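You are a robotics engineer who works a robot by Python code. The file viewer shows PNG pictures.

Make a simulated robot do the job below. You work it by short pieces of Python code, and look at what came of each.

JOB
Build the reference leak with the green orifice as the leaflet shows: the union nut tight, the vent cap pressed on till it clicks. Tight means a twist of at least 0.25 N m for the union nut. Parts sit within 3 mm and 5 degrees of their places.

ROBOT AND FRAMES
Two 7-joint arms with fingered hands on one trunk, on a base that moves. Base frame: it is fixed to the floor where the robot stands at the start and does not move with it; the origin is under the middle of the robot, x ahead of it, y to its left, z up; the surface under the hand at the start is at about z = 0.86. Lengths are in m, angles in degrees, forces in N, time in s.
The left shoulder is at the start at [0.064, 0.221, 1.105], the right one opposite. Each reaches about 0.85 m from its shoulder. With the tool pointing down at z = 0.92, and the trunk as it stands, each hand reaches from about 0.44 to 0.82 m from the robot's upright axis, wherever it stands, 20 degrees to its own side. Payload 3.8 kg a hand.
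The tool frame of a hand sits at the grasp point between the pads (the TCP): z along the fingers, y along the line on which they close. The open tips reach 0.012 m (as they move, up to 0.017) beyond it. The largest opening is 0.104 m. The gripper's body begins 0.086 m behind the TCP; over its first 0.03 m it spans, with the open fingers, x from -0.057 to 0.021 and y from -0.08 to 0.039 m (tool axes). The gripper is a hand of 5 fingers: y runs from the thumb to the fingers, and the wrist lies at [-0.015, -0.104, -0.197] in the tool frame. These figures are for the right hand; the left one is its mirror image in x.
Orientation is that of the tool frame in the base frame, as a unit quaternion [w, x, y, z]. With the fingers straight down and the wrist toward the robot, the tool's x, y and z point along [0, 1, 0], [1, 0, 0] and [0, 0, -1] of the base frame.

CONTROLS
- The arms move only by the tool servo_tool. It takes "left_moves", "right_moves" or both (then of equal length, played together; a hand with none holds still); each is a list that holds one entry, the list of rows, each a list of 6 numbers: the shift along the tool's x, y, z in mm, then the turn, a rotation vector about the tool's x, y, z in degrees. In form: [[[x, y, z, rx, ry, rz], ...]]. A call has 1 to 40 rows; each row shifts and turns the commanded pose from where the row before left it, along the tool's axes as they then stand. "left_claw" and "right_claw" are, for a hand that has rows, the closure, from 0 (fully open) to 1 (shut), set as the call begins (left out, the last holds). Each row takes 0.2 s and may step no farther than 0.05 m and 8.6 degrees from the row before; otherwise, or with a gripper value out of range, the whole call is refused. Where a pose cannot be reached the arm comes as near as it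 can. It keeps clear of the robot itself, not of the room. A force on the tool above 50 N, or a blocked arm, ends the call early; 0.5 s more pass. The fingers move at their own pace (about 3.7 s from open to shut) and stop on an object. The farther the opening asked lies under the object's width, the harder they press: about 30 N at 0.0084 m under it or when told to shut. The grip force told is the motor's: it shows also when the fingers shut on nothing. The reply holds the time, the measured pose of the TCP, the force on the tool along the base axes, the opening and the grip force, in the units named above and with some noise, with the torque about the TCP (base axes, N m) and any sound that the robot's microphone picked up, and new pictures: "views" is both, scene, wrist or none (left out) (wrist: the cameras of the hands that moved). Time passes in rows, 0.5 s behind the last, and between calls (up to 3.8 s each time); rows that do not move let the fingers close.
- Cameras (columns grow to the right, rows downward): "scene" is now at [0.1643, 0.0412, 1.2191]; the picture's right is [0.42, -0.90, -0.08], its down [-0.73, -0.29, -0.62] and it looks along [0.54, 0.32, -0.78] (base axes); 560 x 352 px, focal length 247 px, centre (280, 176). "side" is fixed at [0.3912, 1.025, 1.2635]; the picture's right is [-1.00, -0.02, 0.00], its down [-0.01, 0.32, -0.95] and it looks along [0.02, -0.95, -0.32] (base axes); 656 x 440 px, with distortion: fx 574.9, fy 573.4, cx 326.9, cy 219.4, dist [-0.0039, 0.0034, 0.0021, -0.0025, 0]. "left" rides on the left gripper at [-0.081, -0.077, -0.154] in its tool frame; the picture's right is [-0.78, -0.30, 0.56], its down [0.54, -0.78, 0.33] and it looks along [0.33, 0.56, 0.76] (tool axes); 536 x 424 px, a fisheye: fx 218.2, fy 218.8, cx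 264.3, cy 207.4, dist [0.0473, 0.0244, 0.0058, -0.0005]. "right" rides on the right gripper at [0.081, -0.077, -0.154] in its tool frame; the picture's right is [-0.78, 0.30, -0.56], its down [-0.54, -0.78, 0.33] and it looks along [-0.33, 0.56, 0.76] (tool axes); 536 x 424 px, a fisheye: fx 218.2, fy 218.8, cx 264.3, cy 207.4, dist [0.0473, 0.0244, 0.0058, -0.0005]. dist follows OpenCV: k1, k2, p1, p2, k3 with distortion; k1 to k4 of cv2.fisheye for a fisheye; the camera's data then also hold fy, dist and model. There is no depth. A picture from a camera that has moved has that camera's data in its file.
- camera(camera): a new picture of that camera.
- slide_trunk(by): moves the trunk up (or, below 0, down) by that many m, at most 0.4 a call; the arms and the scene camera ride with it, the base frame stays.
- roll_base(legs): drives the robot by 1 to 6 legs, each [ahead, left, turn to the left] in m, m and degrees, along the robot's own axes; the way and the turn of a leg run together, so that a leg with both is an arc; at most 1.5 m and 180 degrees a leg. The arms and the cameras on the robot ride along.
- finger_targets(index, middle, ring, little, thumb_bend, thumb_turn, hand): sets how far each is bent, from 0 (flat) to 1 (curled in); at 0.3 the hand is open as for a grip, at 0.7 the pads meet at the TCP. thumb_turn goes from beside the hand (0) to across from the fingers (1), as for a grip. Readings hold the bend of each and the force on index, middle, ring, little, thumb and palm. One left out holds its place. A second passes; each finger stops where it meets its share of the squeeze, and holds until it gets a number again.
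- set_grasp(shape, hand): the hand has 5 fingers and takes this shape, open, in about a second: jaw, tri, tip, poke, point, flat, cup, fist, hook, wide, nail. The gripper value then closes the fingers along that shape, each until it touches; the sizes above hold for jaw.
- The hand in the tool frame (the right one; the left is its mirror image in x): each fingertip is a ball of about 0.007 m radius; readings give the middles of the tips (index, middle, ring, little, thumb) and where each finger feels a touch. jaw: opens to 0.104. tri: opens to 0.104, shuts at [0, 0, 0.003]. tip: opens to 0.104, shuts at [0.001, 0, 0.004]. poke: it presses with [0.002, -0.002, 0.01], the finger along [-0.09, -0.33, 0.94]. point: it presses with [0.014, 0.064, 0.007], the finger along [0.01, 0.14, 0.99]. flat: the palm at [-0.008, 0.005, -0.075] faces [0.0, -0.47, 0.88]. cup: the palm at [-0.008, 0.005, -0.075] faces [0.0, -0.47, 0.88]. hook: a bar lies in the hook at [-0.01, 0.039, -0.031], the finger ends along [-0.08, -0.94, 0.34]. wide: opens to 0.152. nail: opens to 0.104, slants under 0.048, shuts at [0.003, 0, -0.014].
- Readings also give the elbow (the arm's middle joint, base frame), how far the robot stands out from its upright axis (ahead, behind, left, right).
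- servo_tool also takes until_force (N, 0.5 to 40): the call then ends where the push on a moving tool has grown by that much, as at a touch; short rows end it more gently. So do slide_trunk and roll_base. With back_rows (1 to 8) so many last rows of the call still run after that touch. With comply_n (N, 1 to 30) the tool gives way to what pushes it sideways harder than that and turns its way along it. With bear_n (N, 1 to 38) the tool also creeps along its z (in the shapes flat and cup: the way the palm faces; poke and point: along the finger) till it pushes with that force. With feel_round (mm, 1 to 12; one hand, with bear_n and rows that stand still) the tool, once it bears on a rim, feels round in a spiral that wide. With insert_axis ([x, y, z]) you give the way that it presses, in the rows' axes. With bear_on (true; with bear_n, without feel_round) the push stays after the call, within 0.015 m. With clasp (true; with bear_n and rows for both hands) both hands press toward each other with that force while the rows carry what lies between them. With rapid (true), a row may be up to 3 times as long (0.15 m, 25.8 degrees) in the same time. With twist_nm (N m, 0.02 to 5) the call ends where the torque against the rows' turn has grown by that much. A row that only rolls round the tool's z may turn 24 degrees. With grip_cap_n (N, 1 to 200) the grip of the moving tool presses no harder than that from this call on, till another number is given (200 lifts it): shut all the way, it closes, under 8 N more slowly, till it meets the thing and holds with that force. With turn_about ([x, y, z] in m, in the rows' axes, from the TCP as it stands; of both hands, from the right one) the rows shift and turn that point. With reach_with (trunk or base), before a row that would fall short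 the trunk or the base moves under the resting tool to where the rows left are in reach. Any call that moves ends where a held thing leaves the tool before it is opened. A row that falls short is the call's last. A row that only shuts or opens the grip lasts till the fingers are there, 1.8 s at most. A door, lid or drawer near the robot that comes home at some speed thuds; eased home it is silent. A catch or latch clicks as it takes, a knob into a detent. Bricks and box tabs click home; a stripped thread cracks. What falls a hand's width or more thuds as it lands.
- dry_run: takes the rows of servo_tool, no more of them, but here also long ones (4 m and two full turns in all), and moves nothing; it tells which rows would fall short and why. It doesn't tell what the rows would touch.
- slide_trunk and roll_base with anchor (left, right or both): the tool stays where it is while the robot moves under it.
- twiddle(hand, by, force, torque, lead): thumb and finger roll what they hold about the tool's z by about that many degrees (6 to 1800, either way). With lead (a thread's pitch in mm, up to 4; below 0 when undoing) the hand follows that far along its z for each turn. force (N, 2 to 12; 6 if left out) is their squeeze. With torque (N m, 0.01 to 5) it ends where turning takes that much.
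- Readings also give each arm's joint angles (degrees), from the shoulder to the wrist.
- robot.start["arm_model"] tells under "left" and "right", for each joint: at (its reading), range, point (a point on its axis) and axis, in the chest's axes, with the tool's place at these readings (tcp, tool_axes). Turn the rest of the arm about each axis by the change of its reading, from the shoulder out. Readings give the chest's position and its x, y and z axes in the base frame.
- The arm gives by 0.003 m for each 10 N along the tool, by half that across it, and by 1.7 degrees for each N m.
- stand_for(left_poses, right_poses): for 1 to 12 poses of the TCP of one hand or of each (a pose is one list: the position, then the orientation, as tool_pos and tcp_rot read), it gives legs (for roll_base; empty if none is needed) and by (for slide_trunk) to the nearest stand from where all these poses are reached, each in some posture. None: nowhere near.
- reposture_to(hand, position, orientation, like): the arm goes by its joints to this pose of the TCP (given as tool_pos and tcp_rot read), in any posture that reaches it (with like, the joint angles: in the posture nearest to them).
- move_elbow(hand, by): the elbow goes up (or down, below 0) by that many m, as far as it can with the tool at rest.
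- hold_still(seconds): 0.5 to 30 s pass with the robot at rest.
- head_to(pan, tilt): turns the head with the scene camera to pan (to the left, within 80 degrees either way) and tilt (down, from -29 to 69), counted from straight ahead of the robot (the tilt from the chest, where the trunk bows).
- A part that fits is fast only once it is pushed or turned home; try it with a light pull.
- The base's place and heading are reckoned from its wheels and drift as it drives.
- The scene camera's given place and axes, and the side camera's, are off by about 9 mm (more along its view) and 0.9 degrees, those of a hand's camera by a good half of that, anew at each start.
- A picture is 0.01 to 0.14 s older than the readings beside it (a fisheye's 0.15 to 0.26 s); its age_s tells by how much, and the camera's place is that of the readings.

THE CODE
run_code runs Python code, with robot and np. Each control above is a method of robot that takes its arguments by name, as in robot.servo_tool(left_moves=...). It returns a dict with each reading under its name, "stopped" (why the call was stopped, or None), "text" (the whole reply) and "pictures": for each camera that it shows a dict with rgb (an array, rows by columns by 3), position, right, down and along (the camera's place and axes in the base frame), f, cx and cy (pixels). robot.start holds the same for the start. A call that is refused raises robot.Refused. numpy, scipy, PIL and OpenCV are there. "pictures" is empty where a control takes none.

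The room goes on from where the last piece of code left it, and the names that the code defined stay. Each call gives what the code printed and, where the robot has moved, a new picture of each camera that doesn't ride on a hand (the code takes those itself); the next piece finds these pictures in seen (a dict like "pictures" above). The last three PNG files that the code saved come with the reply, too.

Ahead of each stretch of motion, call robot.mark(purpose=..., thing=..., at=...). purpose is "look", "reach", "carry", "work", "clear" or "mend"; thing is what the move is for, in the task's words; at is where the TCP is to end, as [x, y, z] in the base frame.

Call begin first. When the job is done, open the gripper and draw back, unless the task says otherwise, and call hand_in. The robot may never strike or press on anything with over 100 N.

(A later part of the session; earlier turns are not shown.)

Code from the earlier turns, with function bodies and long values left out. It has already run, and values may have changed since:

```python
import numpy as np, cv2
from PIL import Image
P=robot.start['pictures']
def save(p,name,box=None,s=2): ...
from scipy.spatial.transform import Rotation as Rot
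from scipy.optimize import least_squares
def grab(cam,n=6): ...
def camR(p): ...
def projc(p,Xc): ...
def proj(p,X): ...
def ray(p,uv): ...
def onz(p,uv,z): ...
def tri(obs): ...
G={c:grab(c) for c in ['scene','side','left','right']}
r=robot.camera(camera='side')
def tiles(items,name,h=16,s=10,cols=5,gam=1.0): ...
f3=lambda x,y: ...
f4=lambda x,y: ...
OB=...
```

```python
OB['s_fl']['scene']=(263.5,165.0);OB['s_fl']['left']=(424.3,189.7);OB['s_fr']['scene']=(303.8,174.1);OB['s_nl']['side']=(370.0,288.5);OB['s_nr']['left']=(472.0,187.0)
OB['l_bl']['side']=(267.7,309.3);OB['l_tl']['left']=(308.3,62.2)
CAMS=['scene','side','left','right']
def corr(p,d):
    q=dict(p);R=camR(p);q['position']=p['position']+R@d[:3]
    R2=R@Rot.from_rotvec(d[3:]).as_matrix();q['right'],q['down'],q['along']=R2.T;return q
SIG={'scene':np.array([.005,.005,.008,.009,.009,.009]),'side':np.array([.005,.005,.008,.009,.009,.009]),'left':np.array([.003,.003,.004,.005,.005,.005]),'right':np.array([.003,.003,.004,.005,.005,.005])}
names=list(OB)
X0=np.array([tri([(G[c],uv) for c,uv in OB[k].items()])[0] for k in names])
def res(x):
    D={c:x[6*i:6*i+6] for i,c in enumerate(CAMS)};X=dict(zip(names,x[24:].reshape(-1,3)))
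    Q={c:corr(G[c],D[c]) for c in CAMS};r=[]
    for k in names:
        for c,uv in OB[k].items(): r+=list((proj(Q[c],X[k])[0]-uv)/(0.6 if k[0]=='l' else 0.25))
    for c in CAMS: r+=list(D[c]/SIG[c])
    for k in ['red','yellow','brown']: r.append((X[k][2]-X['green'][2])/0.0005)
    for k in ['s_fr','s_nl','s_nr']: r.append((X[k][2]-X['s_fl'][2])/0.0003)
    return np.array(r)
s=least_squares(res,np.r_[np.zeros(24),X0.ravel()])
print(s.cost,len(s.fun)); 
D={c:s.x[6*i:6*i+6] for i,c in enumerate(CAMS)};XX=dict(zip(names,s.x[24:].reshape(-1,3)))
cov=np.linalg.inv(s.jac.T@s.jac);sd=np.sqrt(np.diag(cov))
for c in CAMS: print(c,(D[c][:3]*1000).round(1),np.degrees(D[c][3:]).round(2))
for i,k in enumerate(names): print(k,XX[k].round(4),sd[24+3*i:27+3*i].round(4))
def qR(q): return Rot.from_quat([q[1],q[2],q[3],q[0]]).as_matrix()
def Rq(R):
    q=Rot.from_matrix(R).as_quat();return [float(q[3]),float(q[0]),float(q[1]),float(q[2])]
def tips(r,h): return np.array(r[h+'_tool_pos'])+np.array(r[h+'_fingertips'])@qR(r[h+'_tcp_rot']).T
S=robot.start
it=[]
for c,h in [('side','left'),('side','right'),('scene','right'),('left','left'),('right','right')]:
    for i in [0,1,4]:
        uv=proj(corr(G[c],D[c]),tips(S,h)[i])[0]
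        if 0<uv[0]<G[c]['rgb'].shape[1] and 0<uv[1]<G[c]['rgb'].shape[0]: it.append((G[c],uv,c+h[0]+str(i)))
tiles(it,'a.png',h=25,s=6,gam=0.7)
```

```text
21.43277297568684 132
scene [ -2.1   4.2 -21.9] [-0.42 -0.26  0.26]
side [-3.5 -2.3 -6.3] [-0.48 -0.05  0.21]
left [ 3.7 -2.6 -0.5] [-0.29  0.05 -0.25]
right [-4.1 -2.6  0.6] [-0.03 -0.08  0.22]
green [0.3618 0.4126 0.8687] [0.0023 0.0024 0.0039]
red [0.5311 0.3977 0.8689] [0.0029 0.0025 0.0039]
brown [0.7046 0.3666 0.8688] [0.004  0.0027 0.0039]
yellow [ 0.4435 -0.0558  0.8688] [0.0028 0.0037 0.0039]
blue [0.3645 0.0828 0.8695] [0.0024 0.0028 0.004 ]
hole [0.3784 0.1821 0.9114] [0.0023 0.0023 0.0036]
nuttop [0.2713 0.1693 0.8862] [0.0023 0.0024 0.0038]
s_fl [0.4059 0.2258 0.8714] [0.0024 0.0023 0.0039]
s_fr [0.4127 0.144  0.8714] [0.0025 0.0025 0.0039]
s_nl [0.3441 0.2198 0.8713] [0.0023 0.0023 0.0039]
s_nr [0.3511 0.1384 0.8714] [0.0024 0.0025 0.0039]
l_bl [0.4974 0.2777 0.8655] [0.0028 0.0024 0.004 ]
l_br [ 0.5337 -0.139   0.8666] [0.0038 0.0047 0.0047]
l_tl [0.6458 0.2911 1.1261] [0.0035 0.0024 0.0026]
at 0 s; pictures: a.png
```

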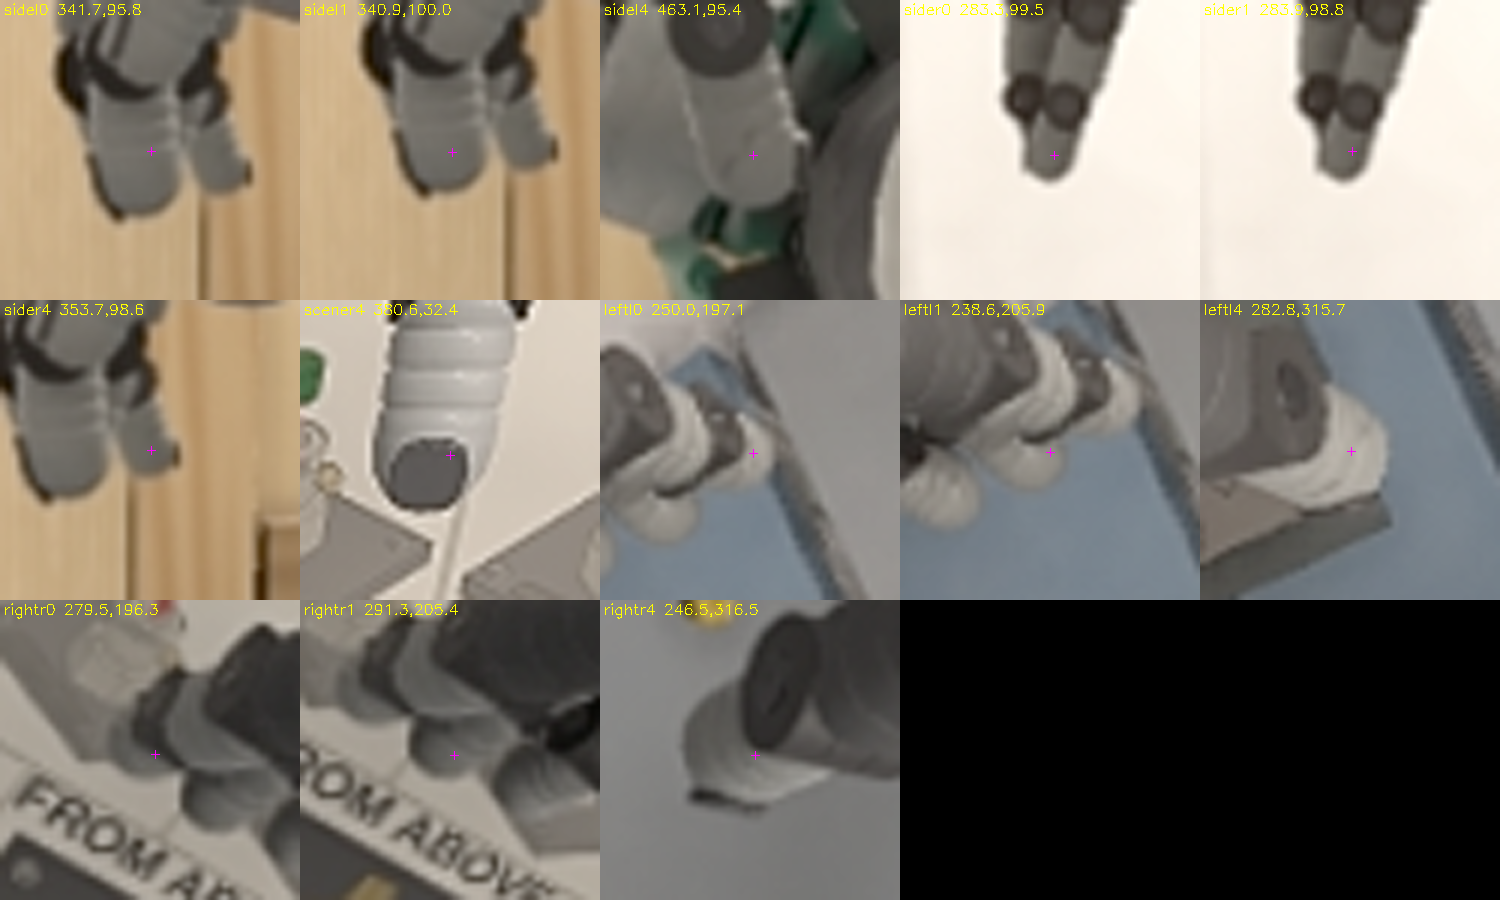

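```python
Q={c:corr(G[c],D[c]) for c in CAMS}
zt=0.8625
for lab,c,uv in [('far right','side',f4(315,537)),('near right','side',f4(1375,510)),('far edge','side',f4(0,945)),('near edge','side',f4(1600,870)),('far left','left',f3(745,533)),('near left','left',f3(1012,1076)),('stand back left','side',f4(302,945)),('stand back left','left',f3(1017,393)),('far edge','left',f3(900,385)),('far edge','scene',f3(700,175))]:
    print(lab,onz(Q[c],uv,zt).round(3))
AM=S['arm_model']
def fk(h,q,full=False):
    m=AM[h];R=np.eye(3);t=np.zeros(3);pts=[]
    for i in range(7):
        p=np.array(m['point'][i]);a=np.array(m['axis'][i]);a=a/np.linalg.norm(a)
        pts.append(R@p+t)
        Ri=Rot.from_rotvec(a*np.radians(q[i]-m['at'][i])).as_matrix()
        t=t+R@(p-Ri@p);R=R@Ri
    T=R@np.array(m['tcp'])+t;RT=R@np.array(m['tool_axes']).T
    return (T,RT,np.array(pts)) if full else (T,RT)
def chest(r): return np.array(r['chest position']),np.array(r['chest axes']).T
cp,cR=chest(S)
for h in ['left','right']:
    T,RT=fk(h,S[h+'_joint angles']);print(cp+cR@T,(cR@RT).round(3))
R0=np.array([[0,1,0],[1,0,0],[0,0,-1.]]).T
def Ryaw(a): return Rot.from_euler('z',a,degrees=True).as_matrix()@R0
def ik(h,p,R,q0,ch=None,w=0.002):
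    c,C=ch if ch else (cp,cR)
    pl=C.T@(np.array(p)-c);Rl=C.T@R;rg=np.array(AM[h]['range']);mid=rg.mean(1);hw=(rg[:,1]-rg[:,0])/2
    def f(q):
        T,RT=fk(h,q)
        return np.r_[(T-pl),0.2*Rot.from_matrix(RT@Rl.T).as_rotvec(),w*((q-mid)/hw)**3]
    s=least_squares(f,np.clip(q0,rg[:,0]+.01,rg[:,1]-.01),bounds=(rg[:,0],rg[:,1]),max_nfev=40,x_scale=30)
    return s.x,np.linalg.norm(s.fun[:6]),np.min(hw-np.abs(s.x-mid)),c+C@fk(h,s.x,True)[2][3]
import time
t0=time.time()
for h,nm,p in [('left','green',[.362,.413,.875]),('left','brown',[.705,.367,.875]),('left','hole',[.378,.182,.93]),('left','nut',[.271,.169,.875]),('left','blue',[.365,.083,.875]),('right','hole',[.378,.182,.93]),('right','nut',[.271,.169,.875]),('right','blue',[.365,.083,.875])]:
    print(h,nm)
    for a in ([30,0,-30,-60,-90,-120,-150] if h=='left' else [-30,0,30,60,90,120,150]):
        q,e,mg,el=ik(h,p,Ryaw(a),np.array(S[h+'_joint angles']))
        print('  ',a,q.round(0),round(e,4),round(mg),el.round(2))
print(time.time()-t0)
```

```text
far right [ 0.835 -0.167  0.862]
near right [ 0.245 -0.22   0.862]
far edge [0.797 0.295 0.862]
near edge [0.207 0.23  0.862]
far left [0.753 0.615 0.862]
near left [0.176 0.562 0.862]
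stand back left [0.687 0.294 0.862]
stand back left [0.689 0.295 0.862]
far edge [0.794 0.383 0.862]
far edge [0.774 0.527 0.862]
[0.33193058 0.4671244  1.19946731] [[ 0.     1.    -0.001]
 [ 1.    -0.    -0.   ]
 [-0.    -0.001 -1.   ]]
[0.42580493 0.05690442 1.14416131] [[ 0.     1.    -0.001]
 [ 1.    -0.     0.   ]
 [ 0.    -0.001 -1.   ]]
left green
   30 [-28.  49.  45. 143.  41. -88.  45.] 0.0 1 [-0.03  0.45  0.95]
   0 [-26.  43.  51. 137.  61. -80.   6.] 0.0 7 [-0.04  0.44  0.93]
   -30 [-25.  48.  52. 126.  84. -81. -27.] 0.0 18 [-0.03  0.46  0.95]
   -60 [-24.  60.  48. 114. 102. -86. -56.] 0.0 29 [0.01 0.48 0.99]
   -90 [-21.  74.  37. 103. 115. -94. -83.] 0.0 21 [0.05 0.51 1.04]
   -120 [  57.   88.  -50.   97.  123. -100. -110.] 0.0 15 [0.1  0.51 1.1 ]
   -150 [  96.   81.  -89.   96.  116. -112. -131.] 0.0 3 [0.14 0.51 1.1 ]
left brown
   30 [-59. 141.  47.  65.  83. -49.  64.] 0.0 6 [0.3  0.39 1.17]
   0 [ 76.  44. -50.  62.  58. -64.  10.] 0.0 51 [0.28 0.41 1.03]
   -30 [ 82.  39. -50.  43.  81. -67. -36.] 0.0 41 [0.3  0.39 1.04]
   -60 [ 94.  26. -48.  11.  87. -79. -81.] 0.0186 9 [0.34 0.33 1.09]
   -90 [  94.   25.  -37.   11.   75.  -91. -105.] 0.0539 9 [0.34 0.33 1.09]
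   -120 [  96.   23.  -52.   11.   80.  -99. -130.] 0.0818 9 [0.34 0.31 1.1 ]
   -150 [  98.   20.  -70.   11.   82. -105. -158.] 0.0958 9 [0.35 0.29 1.1 ]
left hole
   30 [-27. 131.  47. 144.  78. -82. 118.] 0.0126 0 [0.21 0.43 1.26]
   0 [ 120.   73. -101.  144.   69.  -80.   73.] 0.0255 0 [0.17 0.49 1.14]
   -30 [ 87.  86. -70. 144.  78. -63.  31.] 0.0106 0 [0.11 0.51 1.1 ]
   -60 [ 43.  84. -26. 137.  98. -61. -11.] 0.0 7 [0.11 0.51 1.08]
   -90 [-25. 107.  36. 126. 131. -57. -56.] 0.0 18 [0.14 0.5  1.17]
   -120 [-38. 118.  46. 115. 142. -71. -86.] 0.0 22 [0.19 0.47 1.19]
   -150 [ -44.  128.   52.  108.  143.  -86. -109.] 0.0 19 [0.24 0.44 1.2 ]
left nut
   30 [ -58.  147.   66.  144.   80. -104.  140.] 0.0706 0 [0.31 0.36 1.18]
   0 [-32. 136.  44. 144.  82. -67.  92.] 0.0962 0 [0.23 0.41 1.25]
   -30 [ 116.   89. -112.  144.   87.  -58.   22.] 0.0833 0 [0.1  0.51 1.1 ]
   -60 [ -8.  65.  15. 144.  91. -75. -18.] 0.0487 0 [0.05 0.49 0.98]
   -90 [ -5.  73.  11. 144. 103. -73. -43.] 0.0129 0 [0.07 0.5  1.02]
   -120 [ 42.  78. -36. 139. 114. -79. -67.] 0.0001 5 [0.12 0.5  1.05]
   -150 [ 86.  70. -81. 132. 120. -89. -88.] 0.0 12 [0.19 0.48 1.08]
left blue
   30 [ -64.  147.   71.  140.   65. -100.  136.] 0.0002 0 [0.32 0.36 1.16]
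   0 [ 111.   46. -106.  144.   53.  -87.  102.] 0.0112 0 [0.28 0.41 1.14]
   -30 [ 74.  60. -71. 144.  52. -75.  52.] 0.0126 0 [0.22 0.46 1.04]
   -60 [ 59.  64. -55. 140.  70. -64.  10.] 0.0 4 [0.19 0.47 1.02]
   -90 [ 70.  62. -64. 129.  96. -65. -29.] 0.0 15 [0.21 0.47 1.03]
   -120 [ 72.  52. -63. 118. 107. -81. -59.] 0.0001 26 [0.25 0.43 1.02]
   -150 [ 92.  44. -85. 108. 120. -89. -87.] 0.0 26 [0.29 0.4  1.07]
right hole
   -30 [ 127.  -20. -102.   86.  -91.   97.  -48.] 0.0 3 [ 0.3  -0.1   1.21]
   0 [ 125.   -9. -100.  101. -104.   85.  -68.] 0.0 14 [ 0.33 -0.15  1.21]
   30 [ 119.    2.  -98.  109. -113.   71.  -96.] 0.0 25 [ 0.34 -0.2   1.19]
   60 [ 113.   10.  -96.  108. -106.   55. -133.] 0.0 33 [ 0.35 -0.24  1.16]
   90 [ 108.   12.  -93.  104.  -90.   50. -172.] 0.0175 0 [ 0.35 -0.25  1.14]
   120 [ 142.    3. -124.  116.  -90.    5. -172.] 0.0963 0 [ 0.29 -0.21  1.28]
   150 [ 139.  -22. -138.   67. -164.  -73. -112.] 0.0001 0 [ 0.28 -0.09  1.25]
right nut
   -30 [ 110.  -23.  -98.  100. -102.  110.  -29.] 0.0002 0 [ 0.32 -0.08  1.14]
   0 [ 123.  -17. -102.  114. -106.   89.  -48.] 0.0 6 [ 0.32 -0.11  1.2 ]
   30 [ 118.   -5. -102.  123. -120.   77.  -74.] 0.0 18 [ 0.34 -0.17  1.18]
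   60 [ 110.    7. -101.  125. -124.   60. -109.] 0.0 19 [ 0.35 -0.23  1.15]
   90 [ 112.   11. -103.  120. -102.   41. -154.] 0.0 18 [ 0.35 -0.25  1.15]
   120 [ 134.    2. -119.  122.  -90.   13. -172.] 0.0521 0 [ 0.32 -0.2   1.25]
   150 [ 145.  -18. -131.   94. -164.  -51. -112.] 0.0 0 [ 0.27 -0.11  1.28]
right blue
   -30 [ 126.   -5. -109.  111.  -96.   91.  -37.] 0.0 18 [ 0.33 -0.17  1.22]
   0 [ 123.    6. -109.  123. -114.   82.  -59.] 0.0 21 [ 0.34 -0.22  1.2 ]
   30 [ 113.   20. -104.  128. -126.   70.  -92.] 0.0 16 [ 0.34 -0.3   1.15]
   60 [ 107.   29. -101.  126. -117.   52. -132.] 0.0 18 [ 0.33 -0.34  1.13]
   90 [ 120.   26. -113.  121.  -90.   32. -172.] 0.0183 0 [ 0.33 -0.33  1.18]
   120 [ 147.   -3. -144.  104. -157.  -40. -109.] 0.0 3 [ 0.28 -0.19  1.3 ]
   150 [ 143.  -11. -145.   90. -164.  -62. -125.] 0.0 0 [ 0.29 -0.15  1.28]
3.7201552391052246
at 0 s; pictures: none, as the robot has not moved
```

```python
from scipy.interpolate import CubicSpline, PchipInterpolator
from scipy.spatial.transform import Slerp
last=S
def pose(h,r=None):
    r=r or last;return np.array(r[h+'_tool_pos']),qR(r[h+'_tcp_rot'])
def yawof(R): return np.degrees(np.arctan2(R[1,1],R[0,1]))
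CMD={h:pose(h) for h in ['left','right']}
def torows(p0,Ra,poses):
    rows=[]
    for p,R in poses:
        rows.append([float(v) for v in np.r_[Ra.T@(p-p0)*1000,np.degrees(Rot.from_matrix(Ra.T@R).as_rotvec())]]);p0,Ra=p,R
    return rows
def bez(C,t):
    C=[np.array(c,float) for c in C]
    while len(C)>1: C=[a*(1-t)+b*t for a,b in zip(C[:-1],C[1:])]
    return C[0]
def plan(h,ctrl,R1,v=0.03,w=6.5,nmin=2,start=None,rspan=(0,1)):
    p0,Ra=start or CMD[h];C=[p0]+list(ctrl)
    ts=np.linspace(0,1,300);pts=np.array([bez(C,t) for t in ts]);L=np.r_[0,np.cumsum(np.linalg.norm(np.diff(pts,axis=0),axis=1))]
    rv=Rot.from_matrix(Ra.T@R1).as_rotvec()
    for n in range(nmin,41):
        u=(np.arange(n)+.5)/n;vel=np.minimum(1,np.minimum(u,1-u)/0.25);s=np.cumsum(vel)/vel.sum()
        sr=np.clip((s-rspan[0])/(rspan[1]-rspan[0]),0,1)
        poses=[(bez(C,np.interp(a*L[-1],L,ts)) if L[-1]>1e-9 else p0,Ra@Rot.from_rotvec(rv*b).as_matrix()) for a,b in zip(s,sr)]
        rows=torows(p0,Ra,poses);A=np.array(rows)
        if np.linalg.norm(A[:,:3],axis=1).max()<=v*1000 and np.linalg.norm(A[:,3:],axis=1).max()<=w: break
    return rows,poses
def show(r,h):
    p,R=pose(h,r)
    print('t',r['time_s'],'stopped',r['stopped'],'| pos',p,'yaw',round(yawof(R),1),'z-axis',R[:,2].round(3),'\n F',r[h+'_force'],'T',r[h+'_wrist_torque'],'w',r[h+'_gripper_width'],'gf',r[h+'_finger_force'],'ff',r[h+'_finger forces'],'\n tips',r[h+'_fingertips'],'bend',r[h+'_bend'],'\n q',r[h+'_joint angles'],'chest',r['chest position'],'base',r['robot x, y, heading'])
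    ex={k:v for k,v in r.items() if k not in S}
    if ex: print(' extra',ex)
def go(h,ctrl,R1,claw=None,v=0.03,w=6.5,nmin=2,pad=0,rspan=(0,1),**kw):
    global last
    rows,poses=plan(h,ctrl,R1,v,w,nmin,rspan=rspan);rows+= [[0.]*6]*pad
    a={h+'_moves':[rows]}
    if claw is not None: a[h+'_claw']=claw
    last=robot.servo_tool(**a,**kw)
    CMD[h]=poses[-1] if not last['stopped'] and 'bear_n' not in kw and 'comply_n' not in kw else pose(h)
    show(last,h);return last
rows,poses=plan('left',[[.345,.44,1.05],[.362,.413,1.0],[.362,.413,.925]],Ryaw(-60),v=0.035)
print(len(rows));print(robot.dry_run(left_moves=[rows])['text'])
```

```text
13
every row is in reach
left fingertips at the last pose, as now bent (base frame): [[0.385, 0.36, 0.922], [0.401, 0.367, 0.921], [0.416, 0.375, 0.925], [0.427, 0.385, 0.944], [0.332, 0.464, 0.923]]
at 0 s; pictures: scene, side
```

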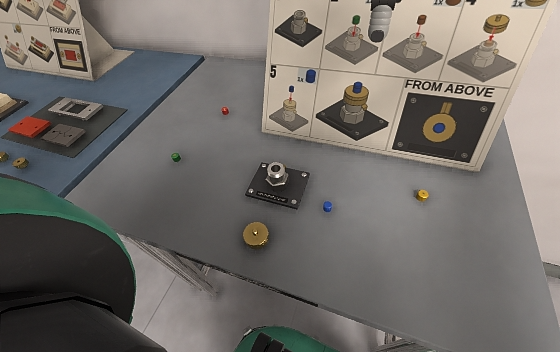

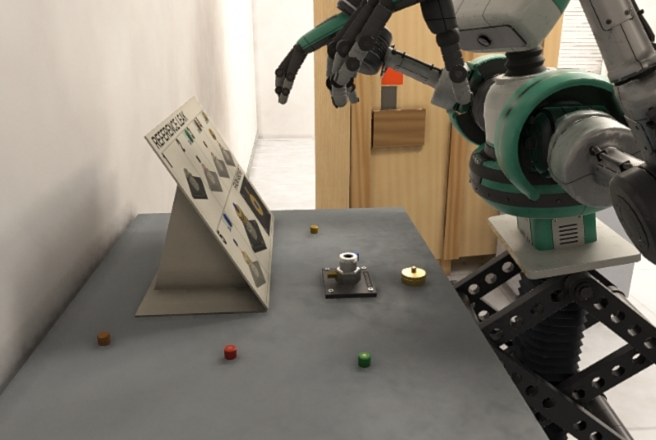

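```python
robot.mark(purpose='reach',thing='green orifice',at=[0.362,0.413,0.878])
last=robot.set_grasp(shape='tip',hand='left');show(last,'left')
r=go('left',[[.345,.44,1.05],[.362,.413,1.0],[.362,.413,.92]],Ryaw(-60),claw=0.68,v=0.035)
def snap(cams,n=5):
    return {c:grab(c,n) for c in cams}
G1=snap(['left','scene','side']);r1=r
def overlay(p,d,pts,name,box=None,s=3,gam=1.0):
    q=corr(p,d);im=p['rgb'];box=box or (0,0,im.shape[1],im.shape[0])
    im=(255*(im/255.)**gam).astype(np.uint8)
    im=cv2.resize(np.ascontiguousarray(im[box[1]:box[3],box[0]:box[2]]),None,fx=s,fy=s,interpolation=cv2.INTER_CUBIC)
    for uv in proj(q,np.array(pts)):
        if np.all(np.abs(uv)<5000): cv2.circle(im,(int((uv[0]-box[0]+.5)*s),int((uv[1]-box[1]+.5)*s)),2,(255,0,255),-1)
    if name: Image.fromarray(im).save(name)
    return im
overlay(G1['left'],D['left'],list(XX.values())+list(tips(r,'left')),'a.png');
```

```text
t 0.9 stopped None | pos [0.333  0.4673 1.2005] yaw 0.0 z-axis [ 0.  0. -1.] 
 F [-0.1, 0.1, 0.2] T [0.01, 0.01, -0.03] w 0.1031 gf 0.1 ff [0.0, 0.0, 0.0, 0.0, 0.0, 0.0] 
 tips [[-0.0011, 0.058, 0.003], [0.0091, -0.0035, -0.0412], [0.0254, -0.0066, -0.0507], [0.0365, -0.0095, -0.0557], [0.0003, -0.0588, 0.0017]] bend [0.31, 0.9, 0.92, 0.92, 0.3, 0.97] 
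 q [8.5, 85.3, 64.7, 105.0, 93.1, -115.2, 11.9] chest [0.0242, 0.0001, 1.1113] base [0.0017, 0.0, -0.1]
t 4.0 stopped None | pos [0.3618 0.4124 0.9205] yaw -60.0 z-axis [-0.006 -0.002 -1.   ] 
 F [-0.2, 0.6, -0.5] T [-0.01, 0.0, 0.0] w 0.0323 gf 0.1 ff [0.0, 0.0, 0.1, 0.0, 0.0, 0.1] 
 tips [[0.0005, 0.0231, 0.0041], [0.0087, -0.0043, -0.0471], [0.0252, -0.0069, -0.0554], [0.0359, -0.0084, -0.0615], [-0.0003, -0.0242, 0.0029]] bend [0.57, 0.93, 0.95, 0.96, 0.58, 1.0] 
 q [-6.0, 54.4, 44.5, 114.0, 97.3, -101.3, -49.8] chest [0.0243, -0.0, 1.1111] base [0.0017, 0.0, -0.1]
 extra {"left joints allow a turn about the tool's z of": [70.0, -90.0]}
at 4 s; pictures: scene, side, a.png
```

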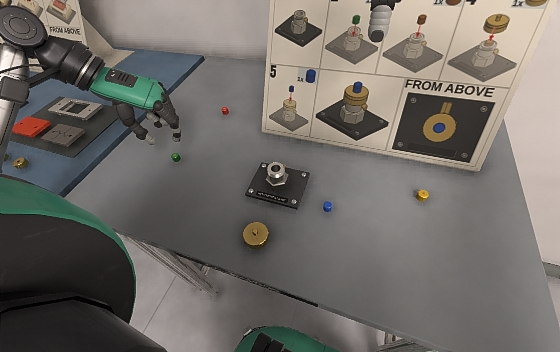

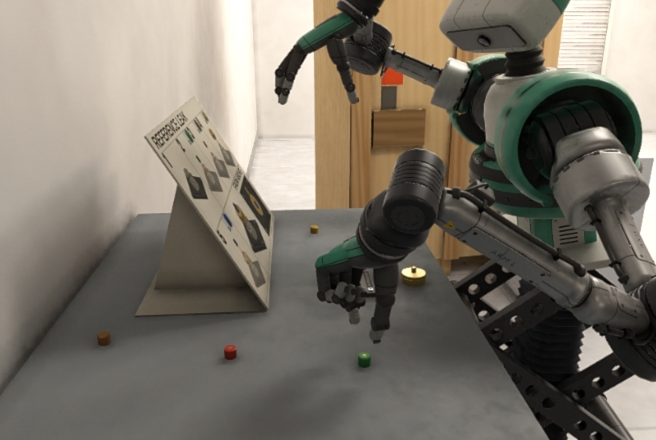

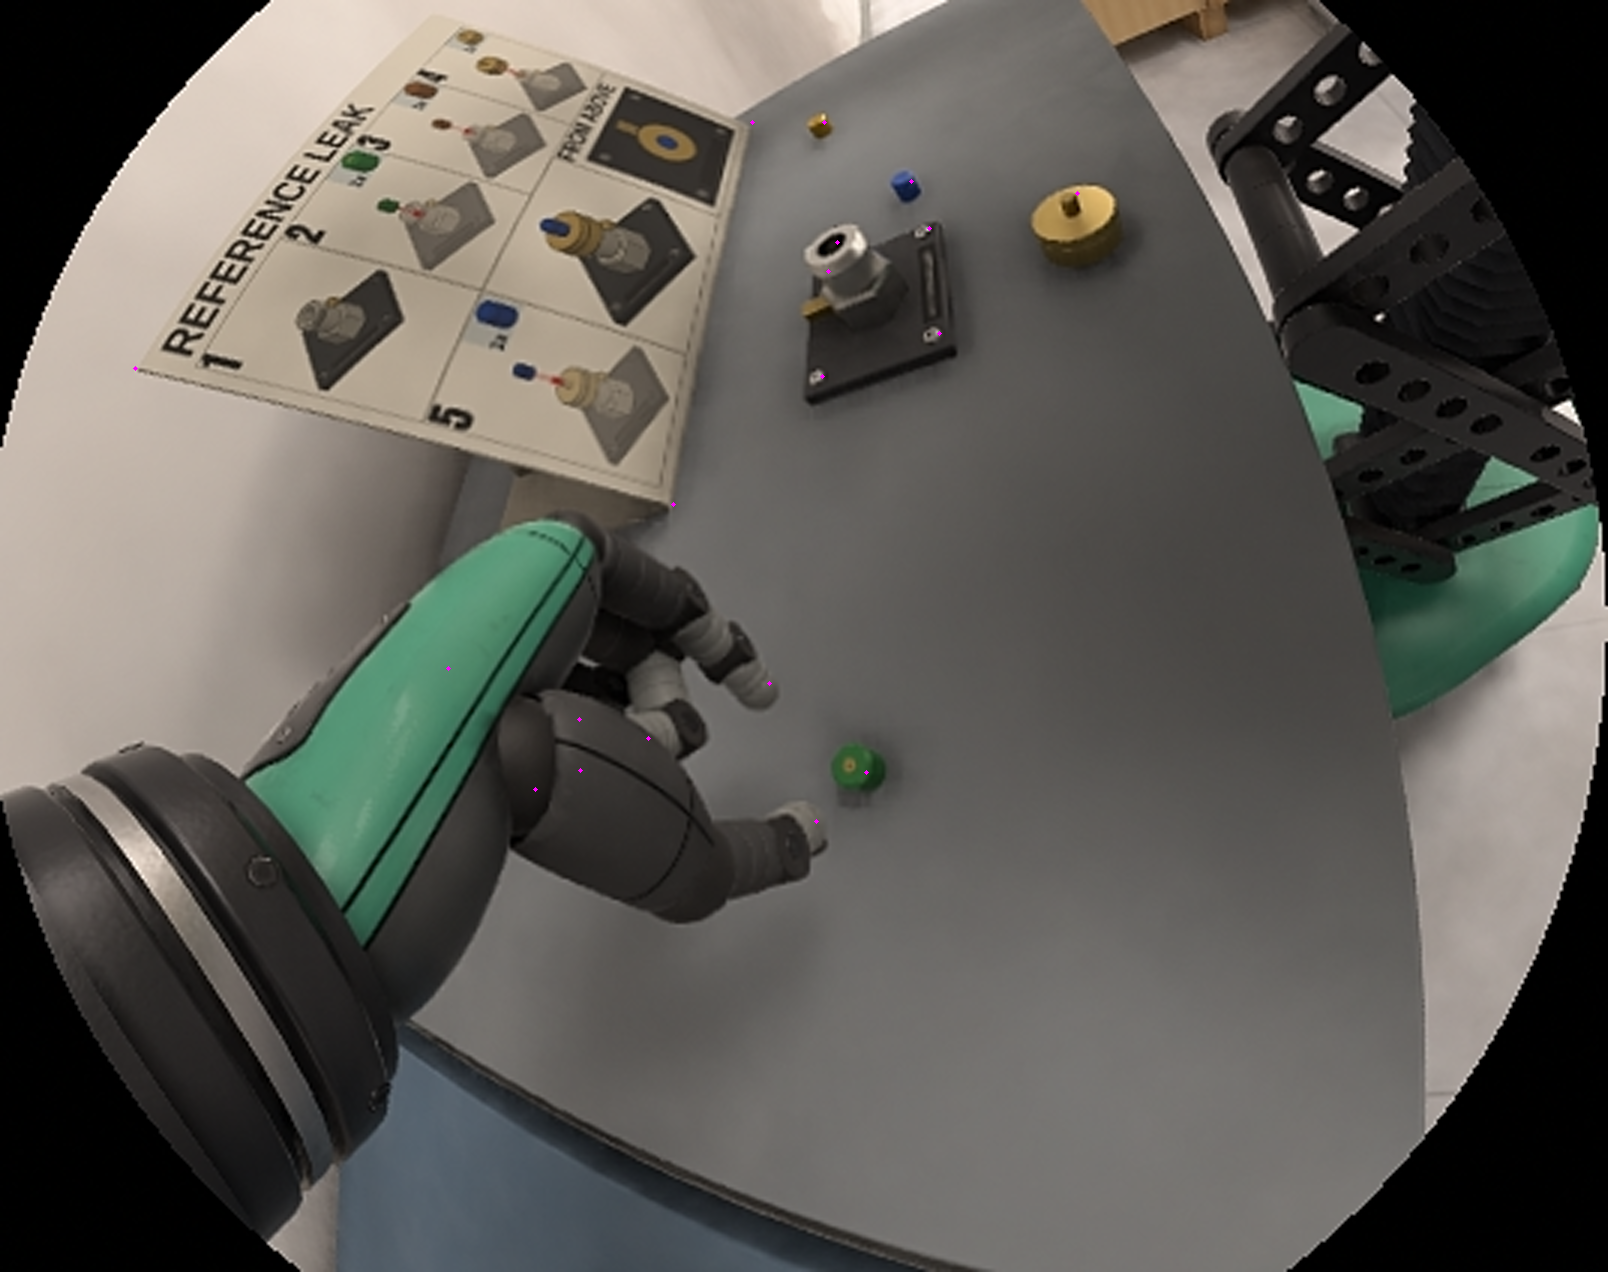

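```python
o1={'green':f3(858,767),'greentop':f3(850,765),'yellow':f3(819,125),'blue':f3(905,186),'hole':f3(831,246),'nuttop':f3(1070,196),'s_fl':f3(817,377),'s_nl':f3(932,334),'s_nr':f3(923,231),'l_bl':f3(669,504),'l_br':f3(748,123),'l_tl':f3(134,368)}
t1=[('left',0,f3(760,692)),('left',4,f3(805,827))]
for c in ['scene','side']:
    for i in [0,4]: t1.append((c,i,tuple(proj(corr(G1[c],D[c]),tips(r1,'left')[i])[0])))
tiles([(G1['left'],uv,k) for k,uv in o1.items()]+[(G1[c],uv,c+str(i)) for c,i,uv in t1],'a.png',h=16,s=10,gam=0.7)
```

```text
at 4 s; pictures: a.png
```

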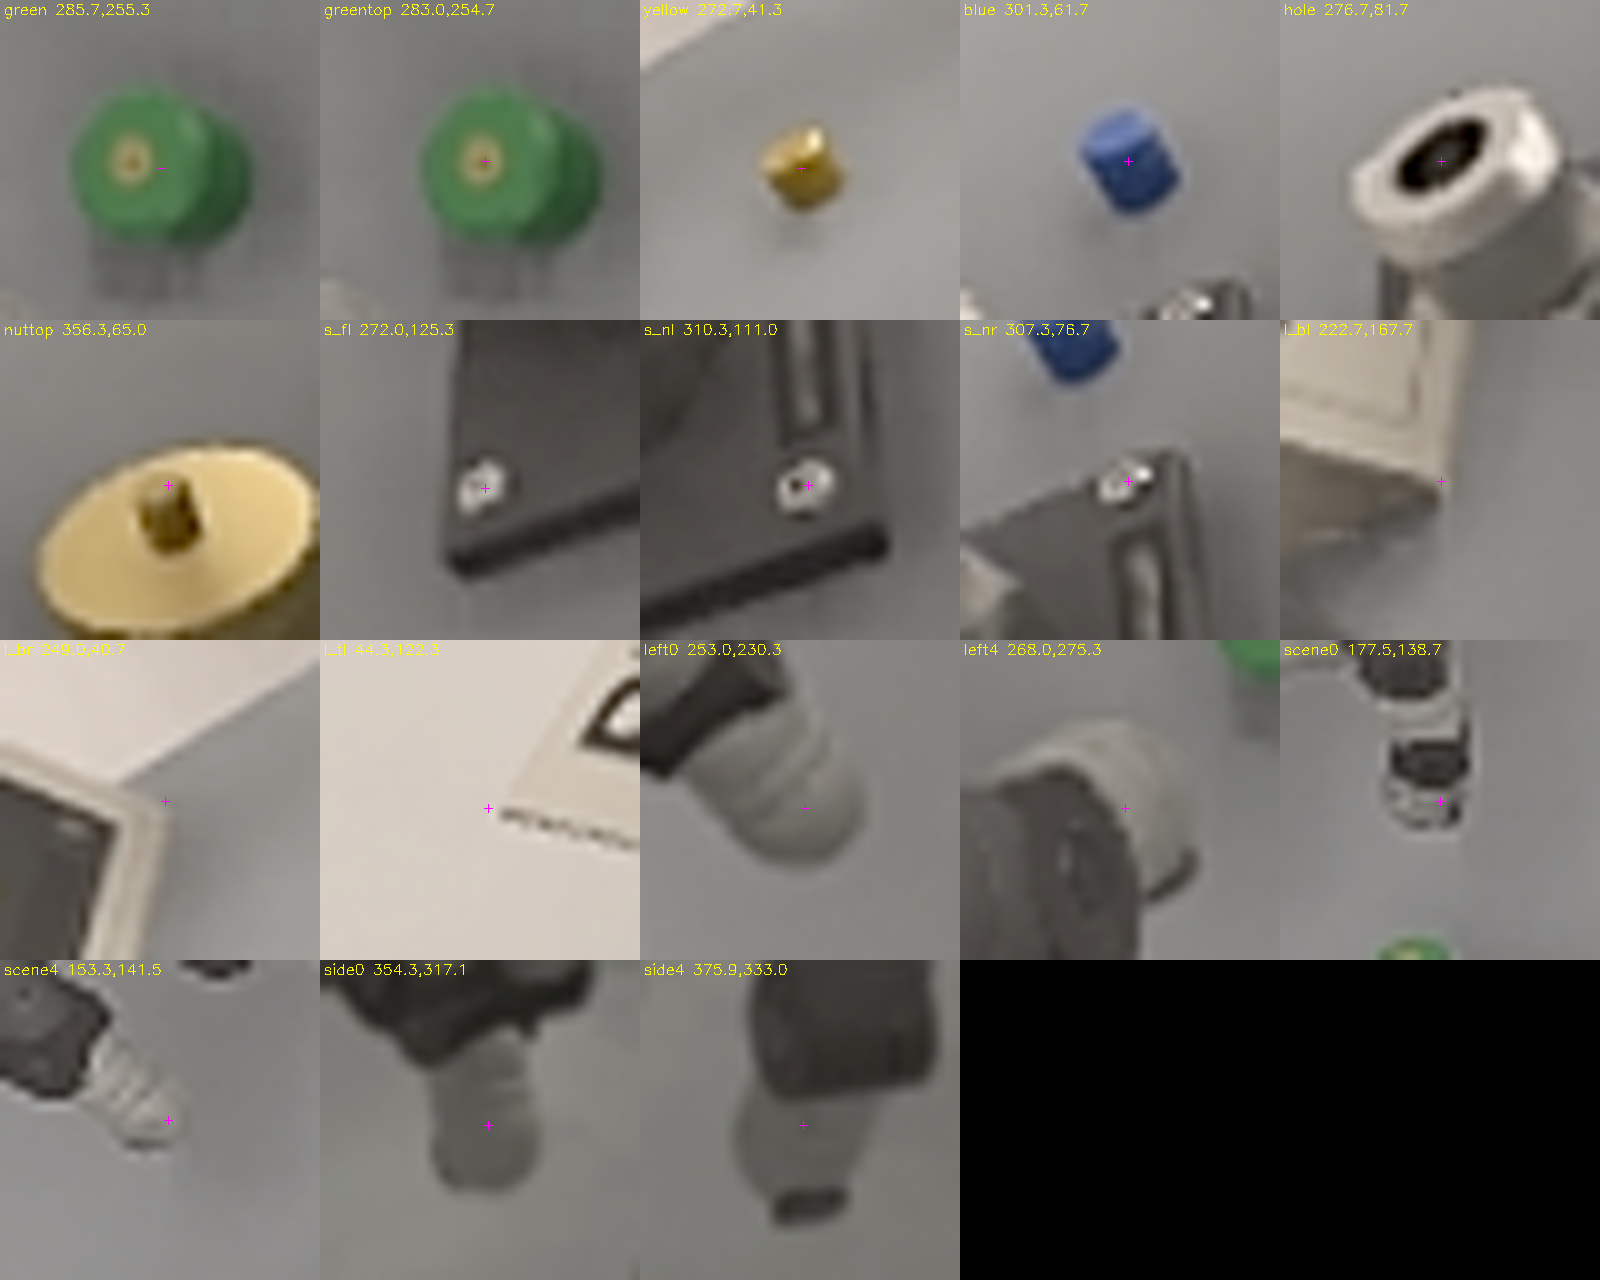

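```python
OBS=[]  # (picture, camera, name or known point, uv, sigma)
for k,o in OB.items():
    for c,uv in o.items(): OBS.append((G[c],c,k,uv,0.6 if k[0]=='l' else 0.25))
o1={'green':(285.7,255.7),'yellow':(272.9,41.3),'blue':(301.5,61.7),'hole':(276.8,81.3),'nuttop':(355.7,65.2),'s_fl':(271.7,125.0),'s_nl':(310.0,111.0),'s_nr':(307.0,76.7),'l_bl':(223.2,168.0),'l_br':(249.2,41.3),'l_tl':(45.0,122.2)}
for k,uv in o1.items(): OBS.append((G1['left'],'left',k,uv,0.7 if k[0]=='l' else 0.25))
T1=tips(r1,'left')
OBS+=[(G1['left'],'left',T1[0],(252.4,229.6),1.0),(G1['left'],'left',T1[4],(266.8,274.8),1.5),(G1['scene'],'scene',T1[0],(175.8,138.2),0.7),(G1['scene'],'scene',T1[4],(151,140.7),1.0),(G1['side'],'side',T1[0],(354.0,318.2),0.8),(G1['side'],'side',T1[4],(375.7,334.5),1.0)]
TR=tips(S,'right')
OBS+=[(G['side'],'side',TR[0],(282.6,99.7),0.8),(G['side'],'side',TR[4],(353.2,98.4),0.8),(G['right'],'right',TR[0],(277.6,194.2),1.2),(G['right'],'right',TR[1],(289.8,203.3),1.2),(G['scene'],'scene',TR[4],(377.7,31.5),1.5)]
PRI=[]
def adjust(verbose=True):
    global D,XX,sd
    names=[]
    for o in OBS:
        if isinstance(o[2],str) and o[2] not in names: names.append(o[2])
    pics=[]
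    for o in OBS:
        if o[1]!='side' and not any(o[0] is p for p in pics): pics.append(o[0])
    n=len(names)
    X0=np.array([XX[k] if k in XX else tri([(corr(o[0],D[o[1]]),o[3]) for o in OBS if isinstance(o[2],str) and o[2]==k])[0] for k in names])
    groups={}
    for j,o in enumerate(OBS): groups.setdefault(id(o[0]),[]).append(j)
    pid={id(p):i for i,p in enumerate(pics)}
    ps=np.array([.0002]*3+[.0007]*3)
    def res(x):
        Dd={c:x[6*i:6*i+6] for i,c in enumerate(CAMS)};X=dict(zip(names,x[24:24+3*n].reshape(-1,3)));E=x[24+3*n:].reshape(-1,6)
        r=np.zeros((len(OBS),2))
        for g,js in groups.items():
            p,c=OBS[js[0]][:2];q=corr(p,Dd[c]+(E[pid[g]] if g in pid else 0))
            r[js]=(proj(q,np.array([X[OBS[j][2]] if isinstance(OBS[j][2],str) else OBS[j][2] for j in js]))-np.array([OBS[j][3] for j in js]))/np.array([[OBS[j][4]] for j in js])
        r=list(r.ravel())
        for c in CAMS: r+=list(Dd[c]/SIG[c]/1.5)
        r+=list((E/ps).ravel())
        for k in ['red','yellow','brown']: r.append((X[k][2]-X['green'][2])/0.0004)
        for k in ['s_fr','s_nl','s_nr']: r.append((X[k][2]-X['s_fl'][2])/0.0002)
        for f in PRI: r+=list(np.atleast_1d(f(X)))
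        return np.array(r)
    s=least_squares(res,np.r_[np.concatenate([D[c] for c in CAMS]),X0.ravel(),np.zeros(6*len(pics))],loss='soft_l1',f_scale=2)
    D={c:s.x[6*i:6*i+6] for i,c in enumerate(CAMS)};XX=dict(zip(names,s.x[24:24+3*n].reshape(-1,3)))
    sd=np.sqrt(np.diag(np.linalg.inv(s.jac.T@s.jac)))
    print('cost',round(s.cost,1),len(OBS)*2)
    for c in CAMS: print(c,(D[c][:3]*1000).round(1),np.degrees(D[c][3:]).round(2))
    for i,k in enumerate(names):
        if verbose or k[1]!='_': print(k,XX[k].round(4),(1000*sd[24+3*i:27+3*i]).round(1))
    rr=s.fun[:2*len(OBS)].reshape(-1,2)
    for o,e in zip(OBS,rr):
        if np.abs(e).max()>2.2: print('  out',o[1],o[2],o[3],(e*o[4]).round(1))
adjust()
```

```text
cost 23.2 146
scene [ -0.2   6.  -22.6] [-0.37 -0.1   0.3 ]
side [-3.2 -3.9 -3.5] [-0.54 -0.05  0.34]
left [ 7.2 -4.  -1.8] [-0.12 -0.03 -0.16]
right [-2.3 -0.7  1.8] [-0.06  0.04  0.26]
green [0.3621 0.4091 0.8681] [0.5 0.5 0.7]
red [0.5316 0.3939 0.8683] [0.6 0.8 0.8]
brown [0.7056 0.3621 0.8683] [1.  1.2 0.8]
yellow [ 0.4433 -0.0595  0.8681] [1.  1.1 0.8]
blue [0.3647 0.0794 0.8679] [0.8 0.8 0.8]
hole [0.3784 0.1787 0.9106] [0.6 0.6 0.6]
nuttop [0.2712 0.1661 0.8852] [0.6 0.7 0.7]
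s_fl [0.4059 0.2221 0.8707] [0.5 0.6 0.6]
s_fr [0.4128 0.1405 0.8707] [0.7 0.7 0.7]
s_nl [0.3442 0.2164 0.8707] [0.5 0.6 0.7]
s_nr [0.3512 0.1351 0.8707] [0.6 0.7 0.7]
l_bl [0.4976 0.2739 0.8648] [0.8 0.9 1. ]
l_br [ 0.5334 -0.143   0.866 ] [1.8 2.  2. ]
l_tl [0.6453 0.2872 1.1263] [1.  1.  0.8]
at 4 s; pictures: none, as the robot has not moved
```

```python
def circ(c,r,ax=None,n=48):
    t=np.linspace(0,2*np.pi,n,endpoint=False);P_=np.stack([r*np.cos(t),r*np.sin(t),0*t],1)
    if ax is not None: P_=P_@Rot.align_vectors([ax],[[0,0,1]])[0].as_matrix().T
    return np.array(c)+P_
def ctile(p,c,curves,h=16,s=12,gam=0.7,ctr=None):
    q=corr(p,D[c]);uv=proj(q,np.mean(np.vstack(curves),0) if ctr is None else ctr)[0];u,v=int(round(uv[0])),int(round(uv[1]))
    im=np.pad(p['rgb'],((h+50,h+50),(h+50,h+50),(0,0)))[v+50:v+50+2*h,u+50:u+50+2*h]
    t=cv2.resize((255*(im/255.)**gam).astype(np.uint8),None,fx=s,fy=s,interpolation=cv2.INTER_CUBIC)
    cols=[(255,0,255),(0,255,255),(255,255,0),(255,80,0),(0,0,255),(255,255,255)]
    for i,cv in enumerate(curves):
        for a in proj(q,cv): cv2.circle(t,(int((a[0]-u+h+.5)*s),int((a[1]-v+h+.5)*s)),1,cols[i%6],-1)
    cv2.putText(t,f'{c} u0={u-h} v0={v-h} s={s}',(3,14),0,0.5,(255,255,0),1)
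    return t
def sheet(ts,name,cols=4):
    ts=list(ts)
    while len(ts)%cols: ts.append(np.zeros_like(ts[0]))
    Image.fromarray(np.vstack([np.hstack(ts[i:i+cols]) for i in range(0,len(ts),cols)])).save(name)
Z=np.array([0,0,1.])
def cyl(c,d,H,ax=None,n=32):
    a=Z if ax is None else np.array(ax);return [circ(c+a*H/2,d/2,ax,n),circ(c-a*H/2,d/2,ax,n)]
V=[(G1['left'],'left'),(G['side'],'side'),(G['scene'],'scene'),(G['right'],'right')]
ts=[ctile(p,c,cyl(XX['green'],.016,.013)) for p,c in V]
ts+=[ctile(p,c,[circ(XX['hole'],.0085,n=32),circ(XX['hole'],.015)]) for p,c in V]
ts+=[ctile(p,c,cyl(XX['nuttop']-Z*.016,.041,.016)+cyl(XX['nuttop']-Z*.004,.007,.008,n=12)) for p,c in V]
ts+=[ctile(p,c,cyl(XX['blue'],.014,.014)) for p,c in V]
sheet(ts,'a.png')
```

```text
at 4 s; pictures: a.png
```

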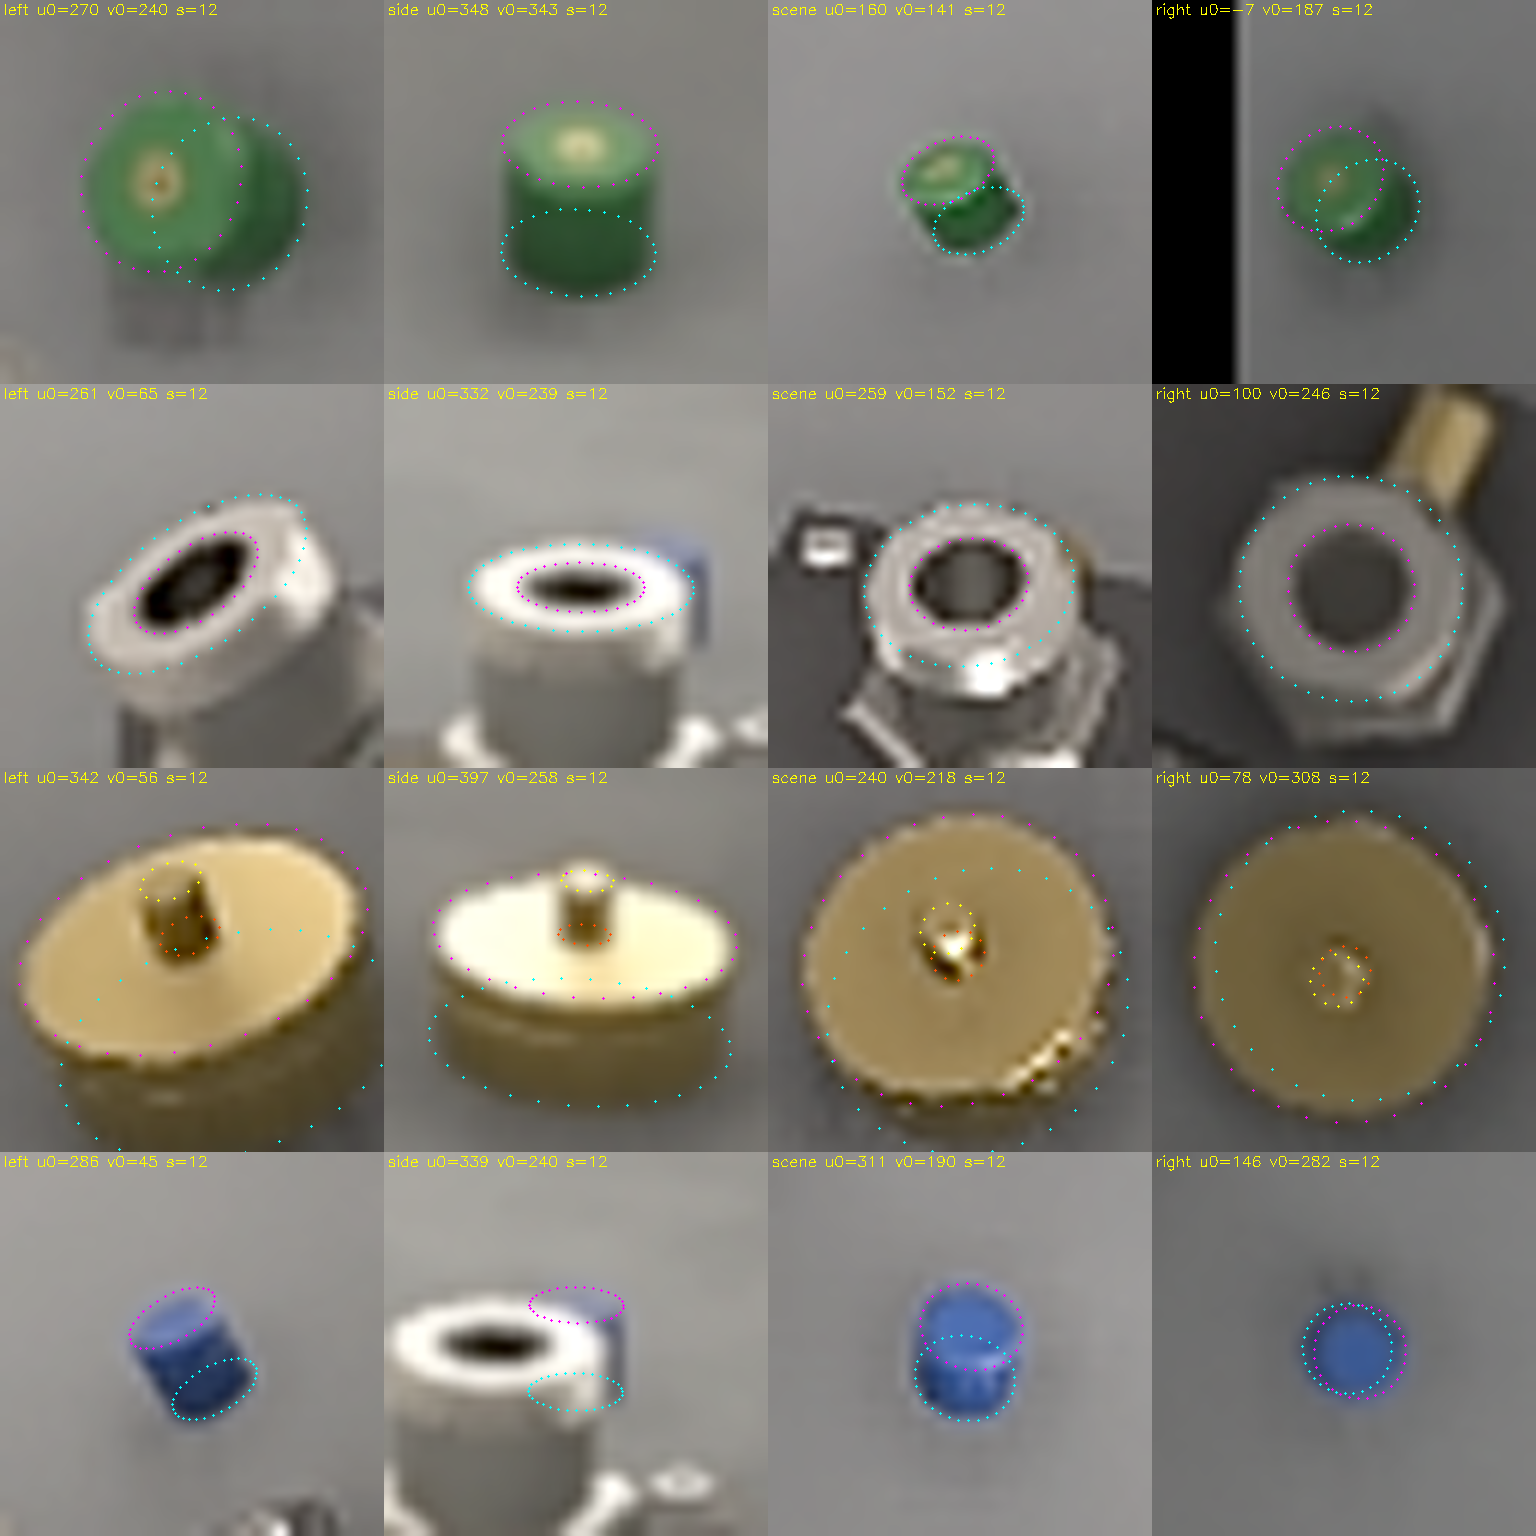

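```python
g=XX['green'].copy()
r=go('left',[[g[0],g[1],.90],[g[0],g[1],.8738]],Ryaw(-60),claw=0.74,v=0.012)
G2=snap(['left','scene','side']);r2=r
def ball(p,c,X,rad,n=24):
    q=corr(p,D[c]);a=X-q['position'];return circ(X,rad,a/np.linalg.norm(a),n)
def look(Gs,r,h,curves,name='a.png',hs=None):
    T=tips(r,h);ts=[]
    for c,p in Gs.items():
        hh=32 if c==h else 20
        ts.append(ctile(p,c,curves+[ball(p,c,T[0],.007),ball(p,c,T[4],.008)],h=hh,s=320//hh))
    sheet(ts,name,cols=min(len(ts),3) if len(ts)!=4 else 2)
look(G2,r,'left',cyl(g,.016,.013))
```

```text
t 5.6 stopped None | pos [0.3611 0.4086 0.8741] yaw -60.0 z-axis [-0.006 -0.002 -1.   ] 
 F [-1.0, 0.1, 0.0] T [0.02, 0.0, -0.01] w 0.0281 gf 0.0 ff [0.0, 0.0, 0.0, 0.0, 0.1, 0.0] 
 tips [[0.0009, 0.0198, 0.004], [0.0087, -0.0043, -0.0471], [0.0252, -0.0069, -0.0554], [0.0373, -0.0081, -0.0621], [0.0006, -0.0211, 0.0029]] bend [0.59, 0.93, 0.95, 0.96, 0.59, 1.0] 
 q [-8.8, 50.2, 41.6, 114.2, 92.7, -97.8, -54.2] chest [0.0244, -0.0, 1.1111] base [0.0017, 0.0, -0.1]
 extra {"left joints allow a turn about the tool's z of": [80.0, -90.0]}
at 6 s; pictures: scene, side, a.png
```

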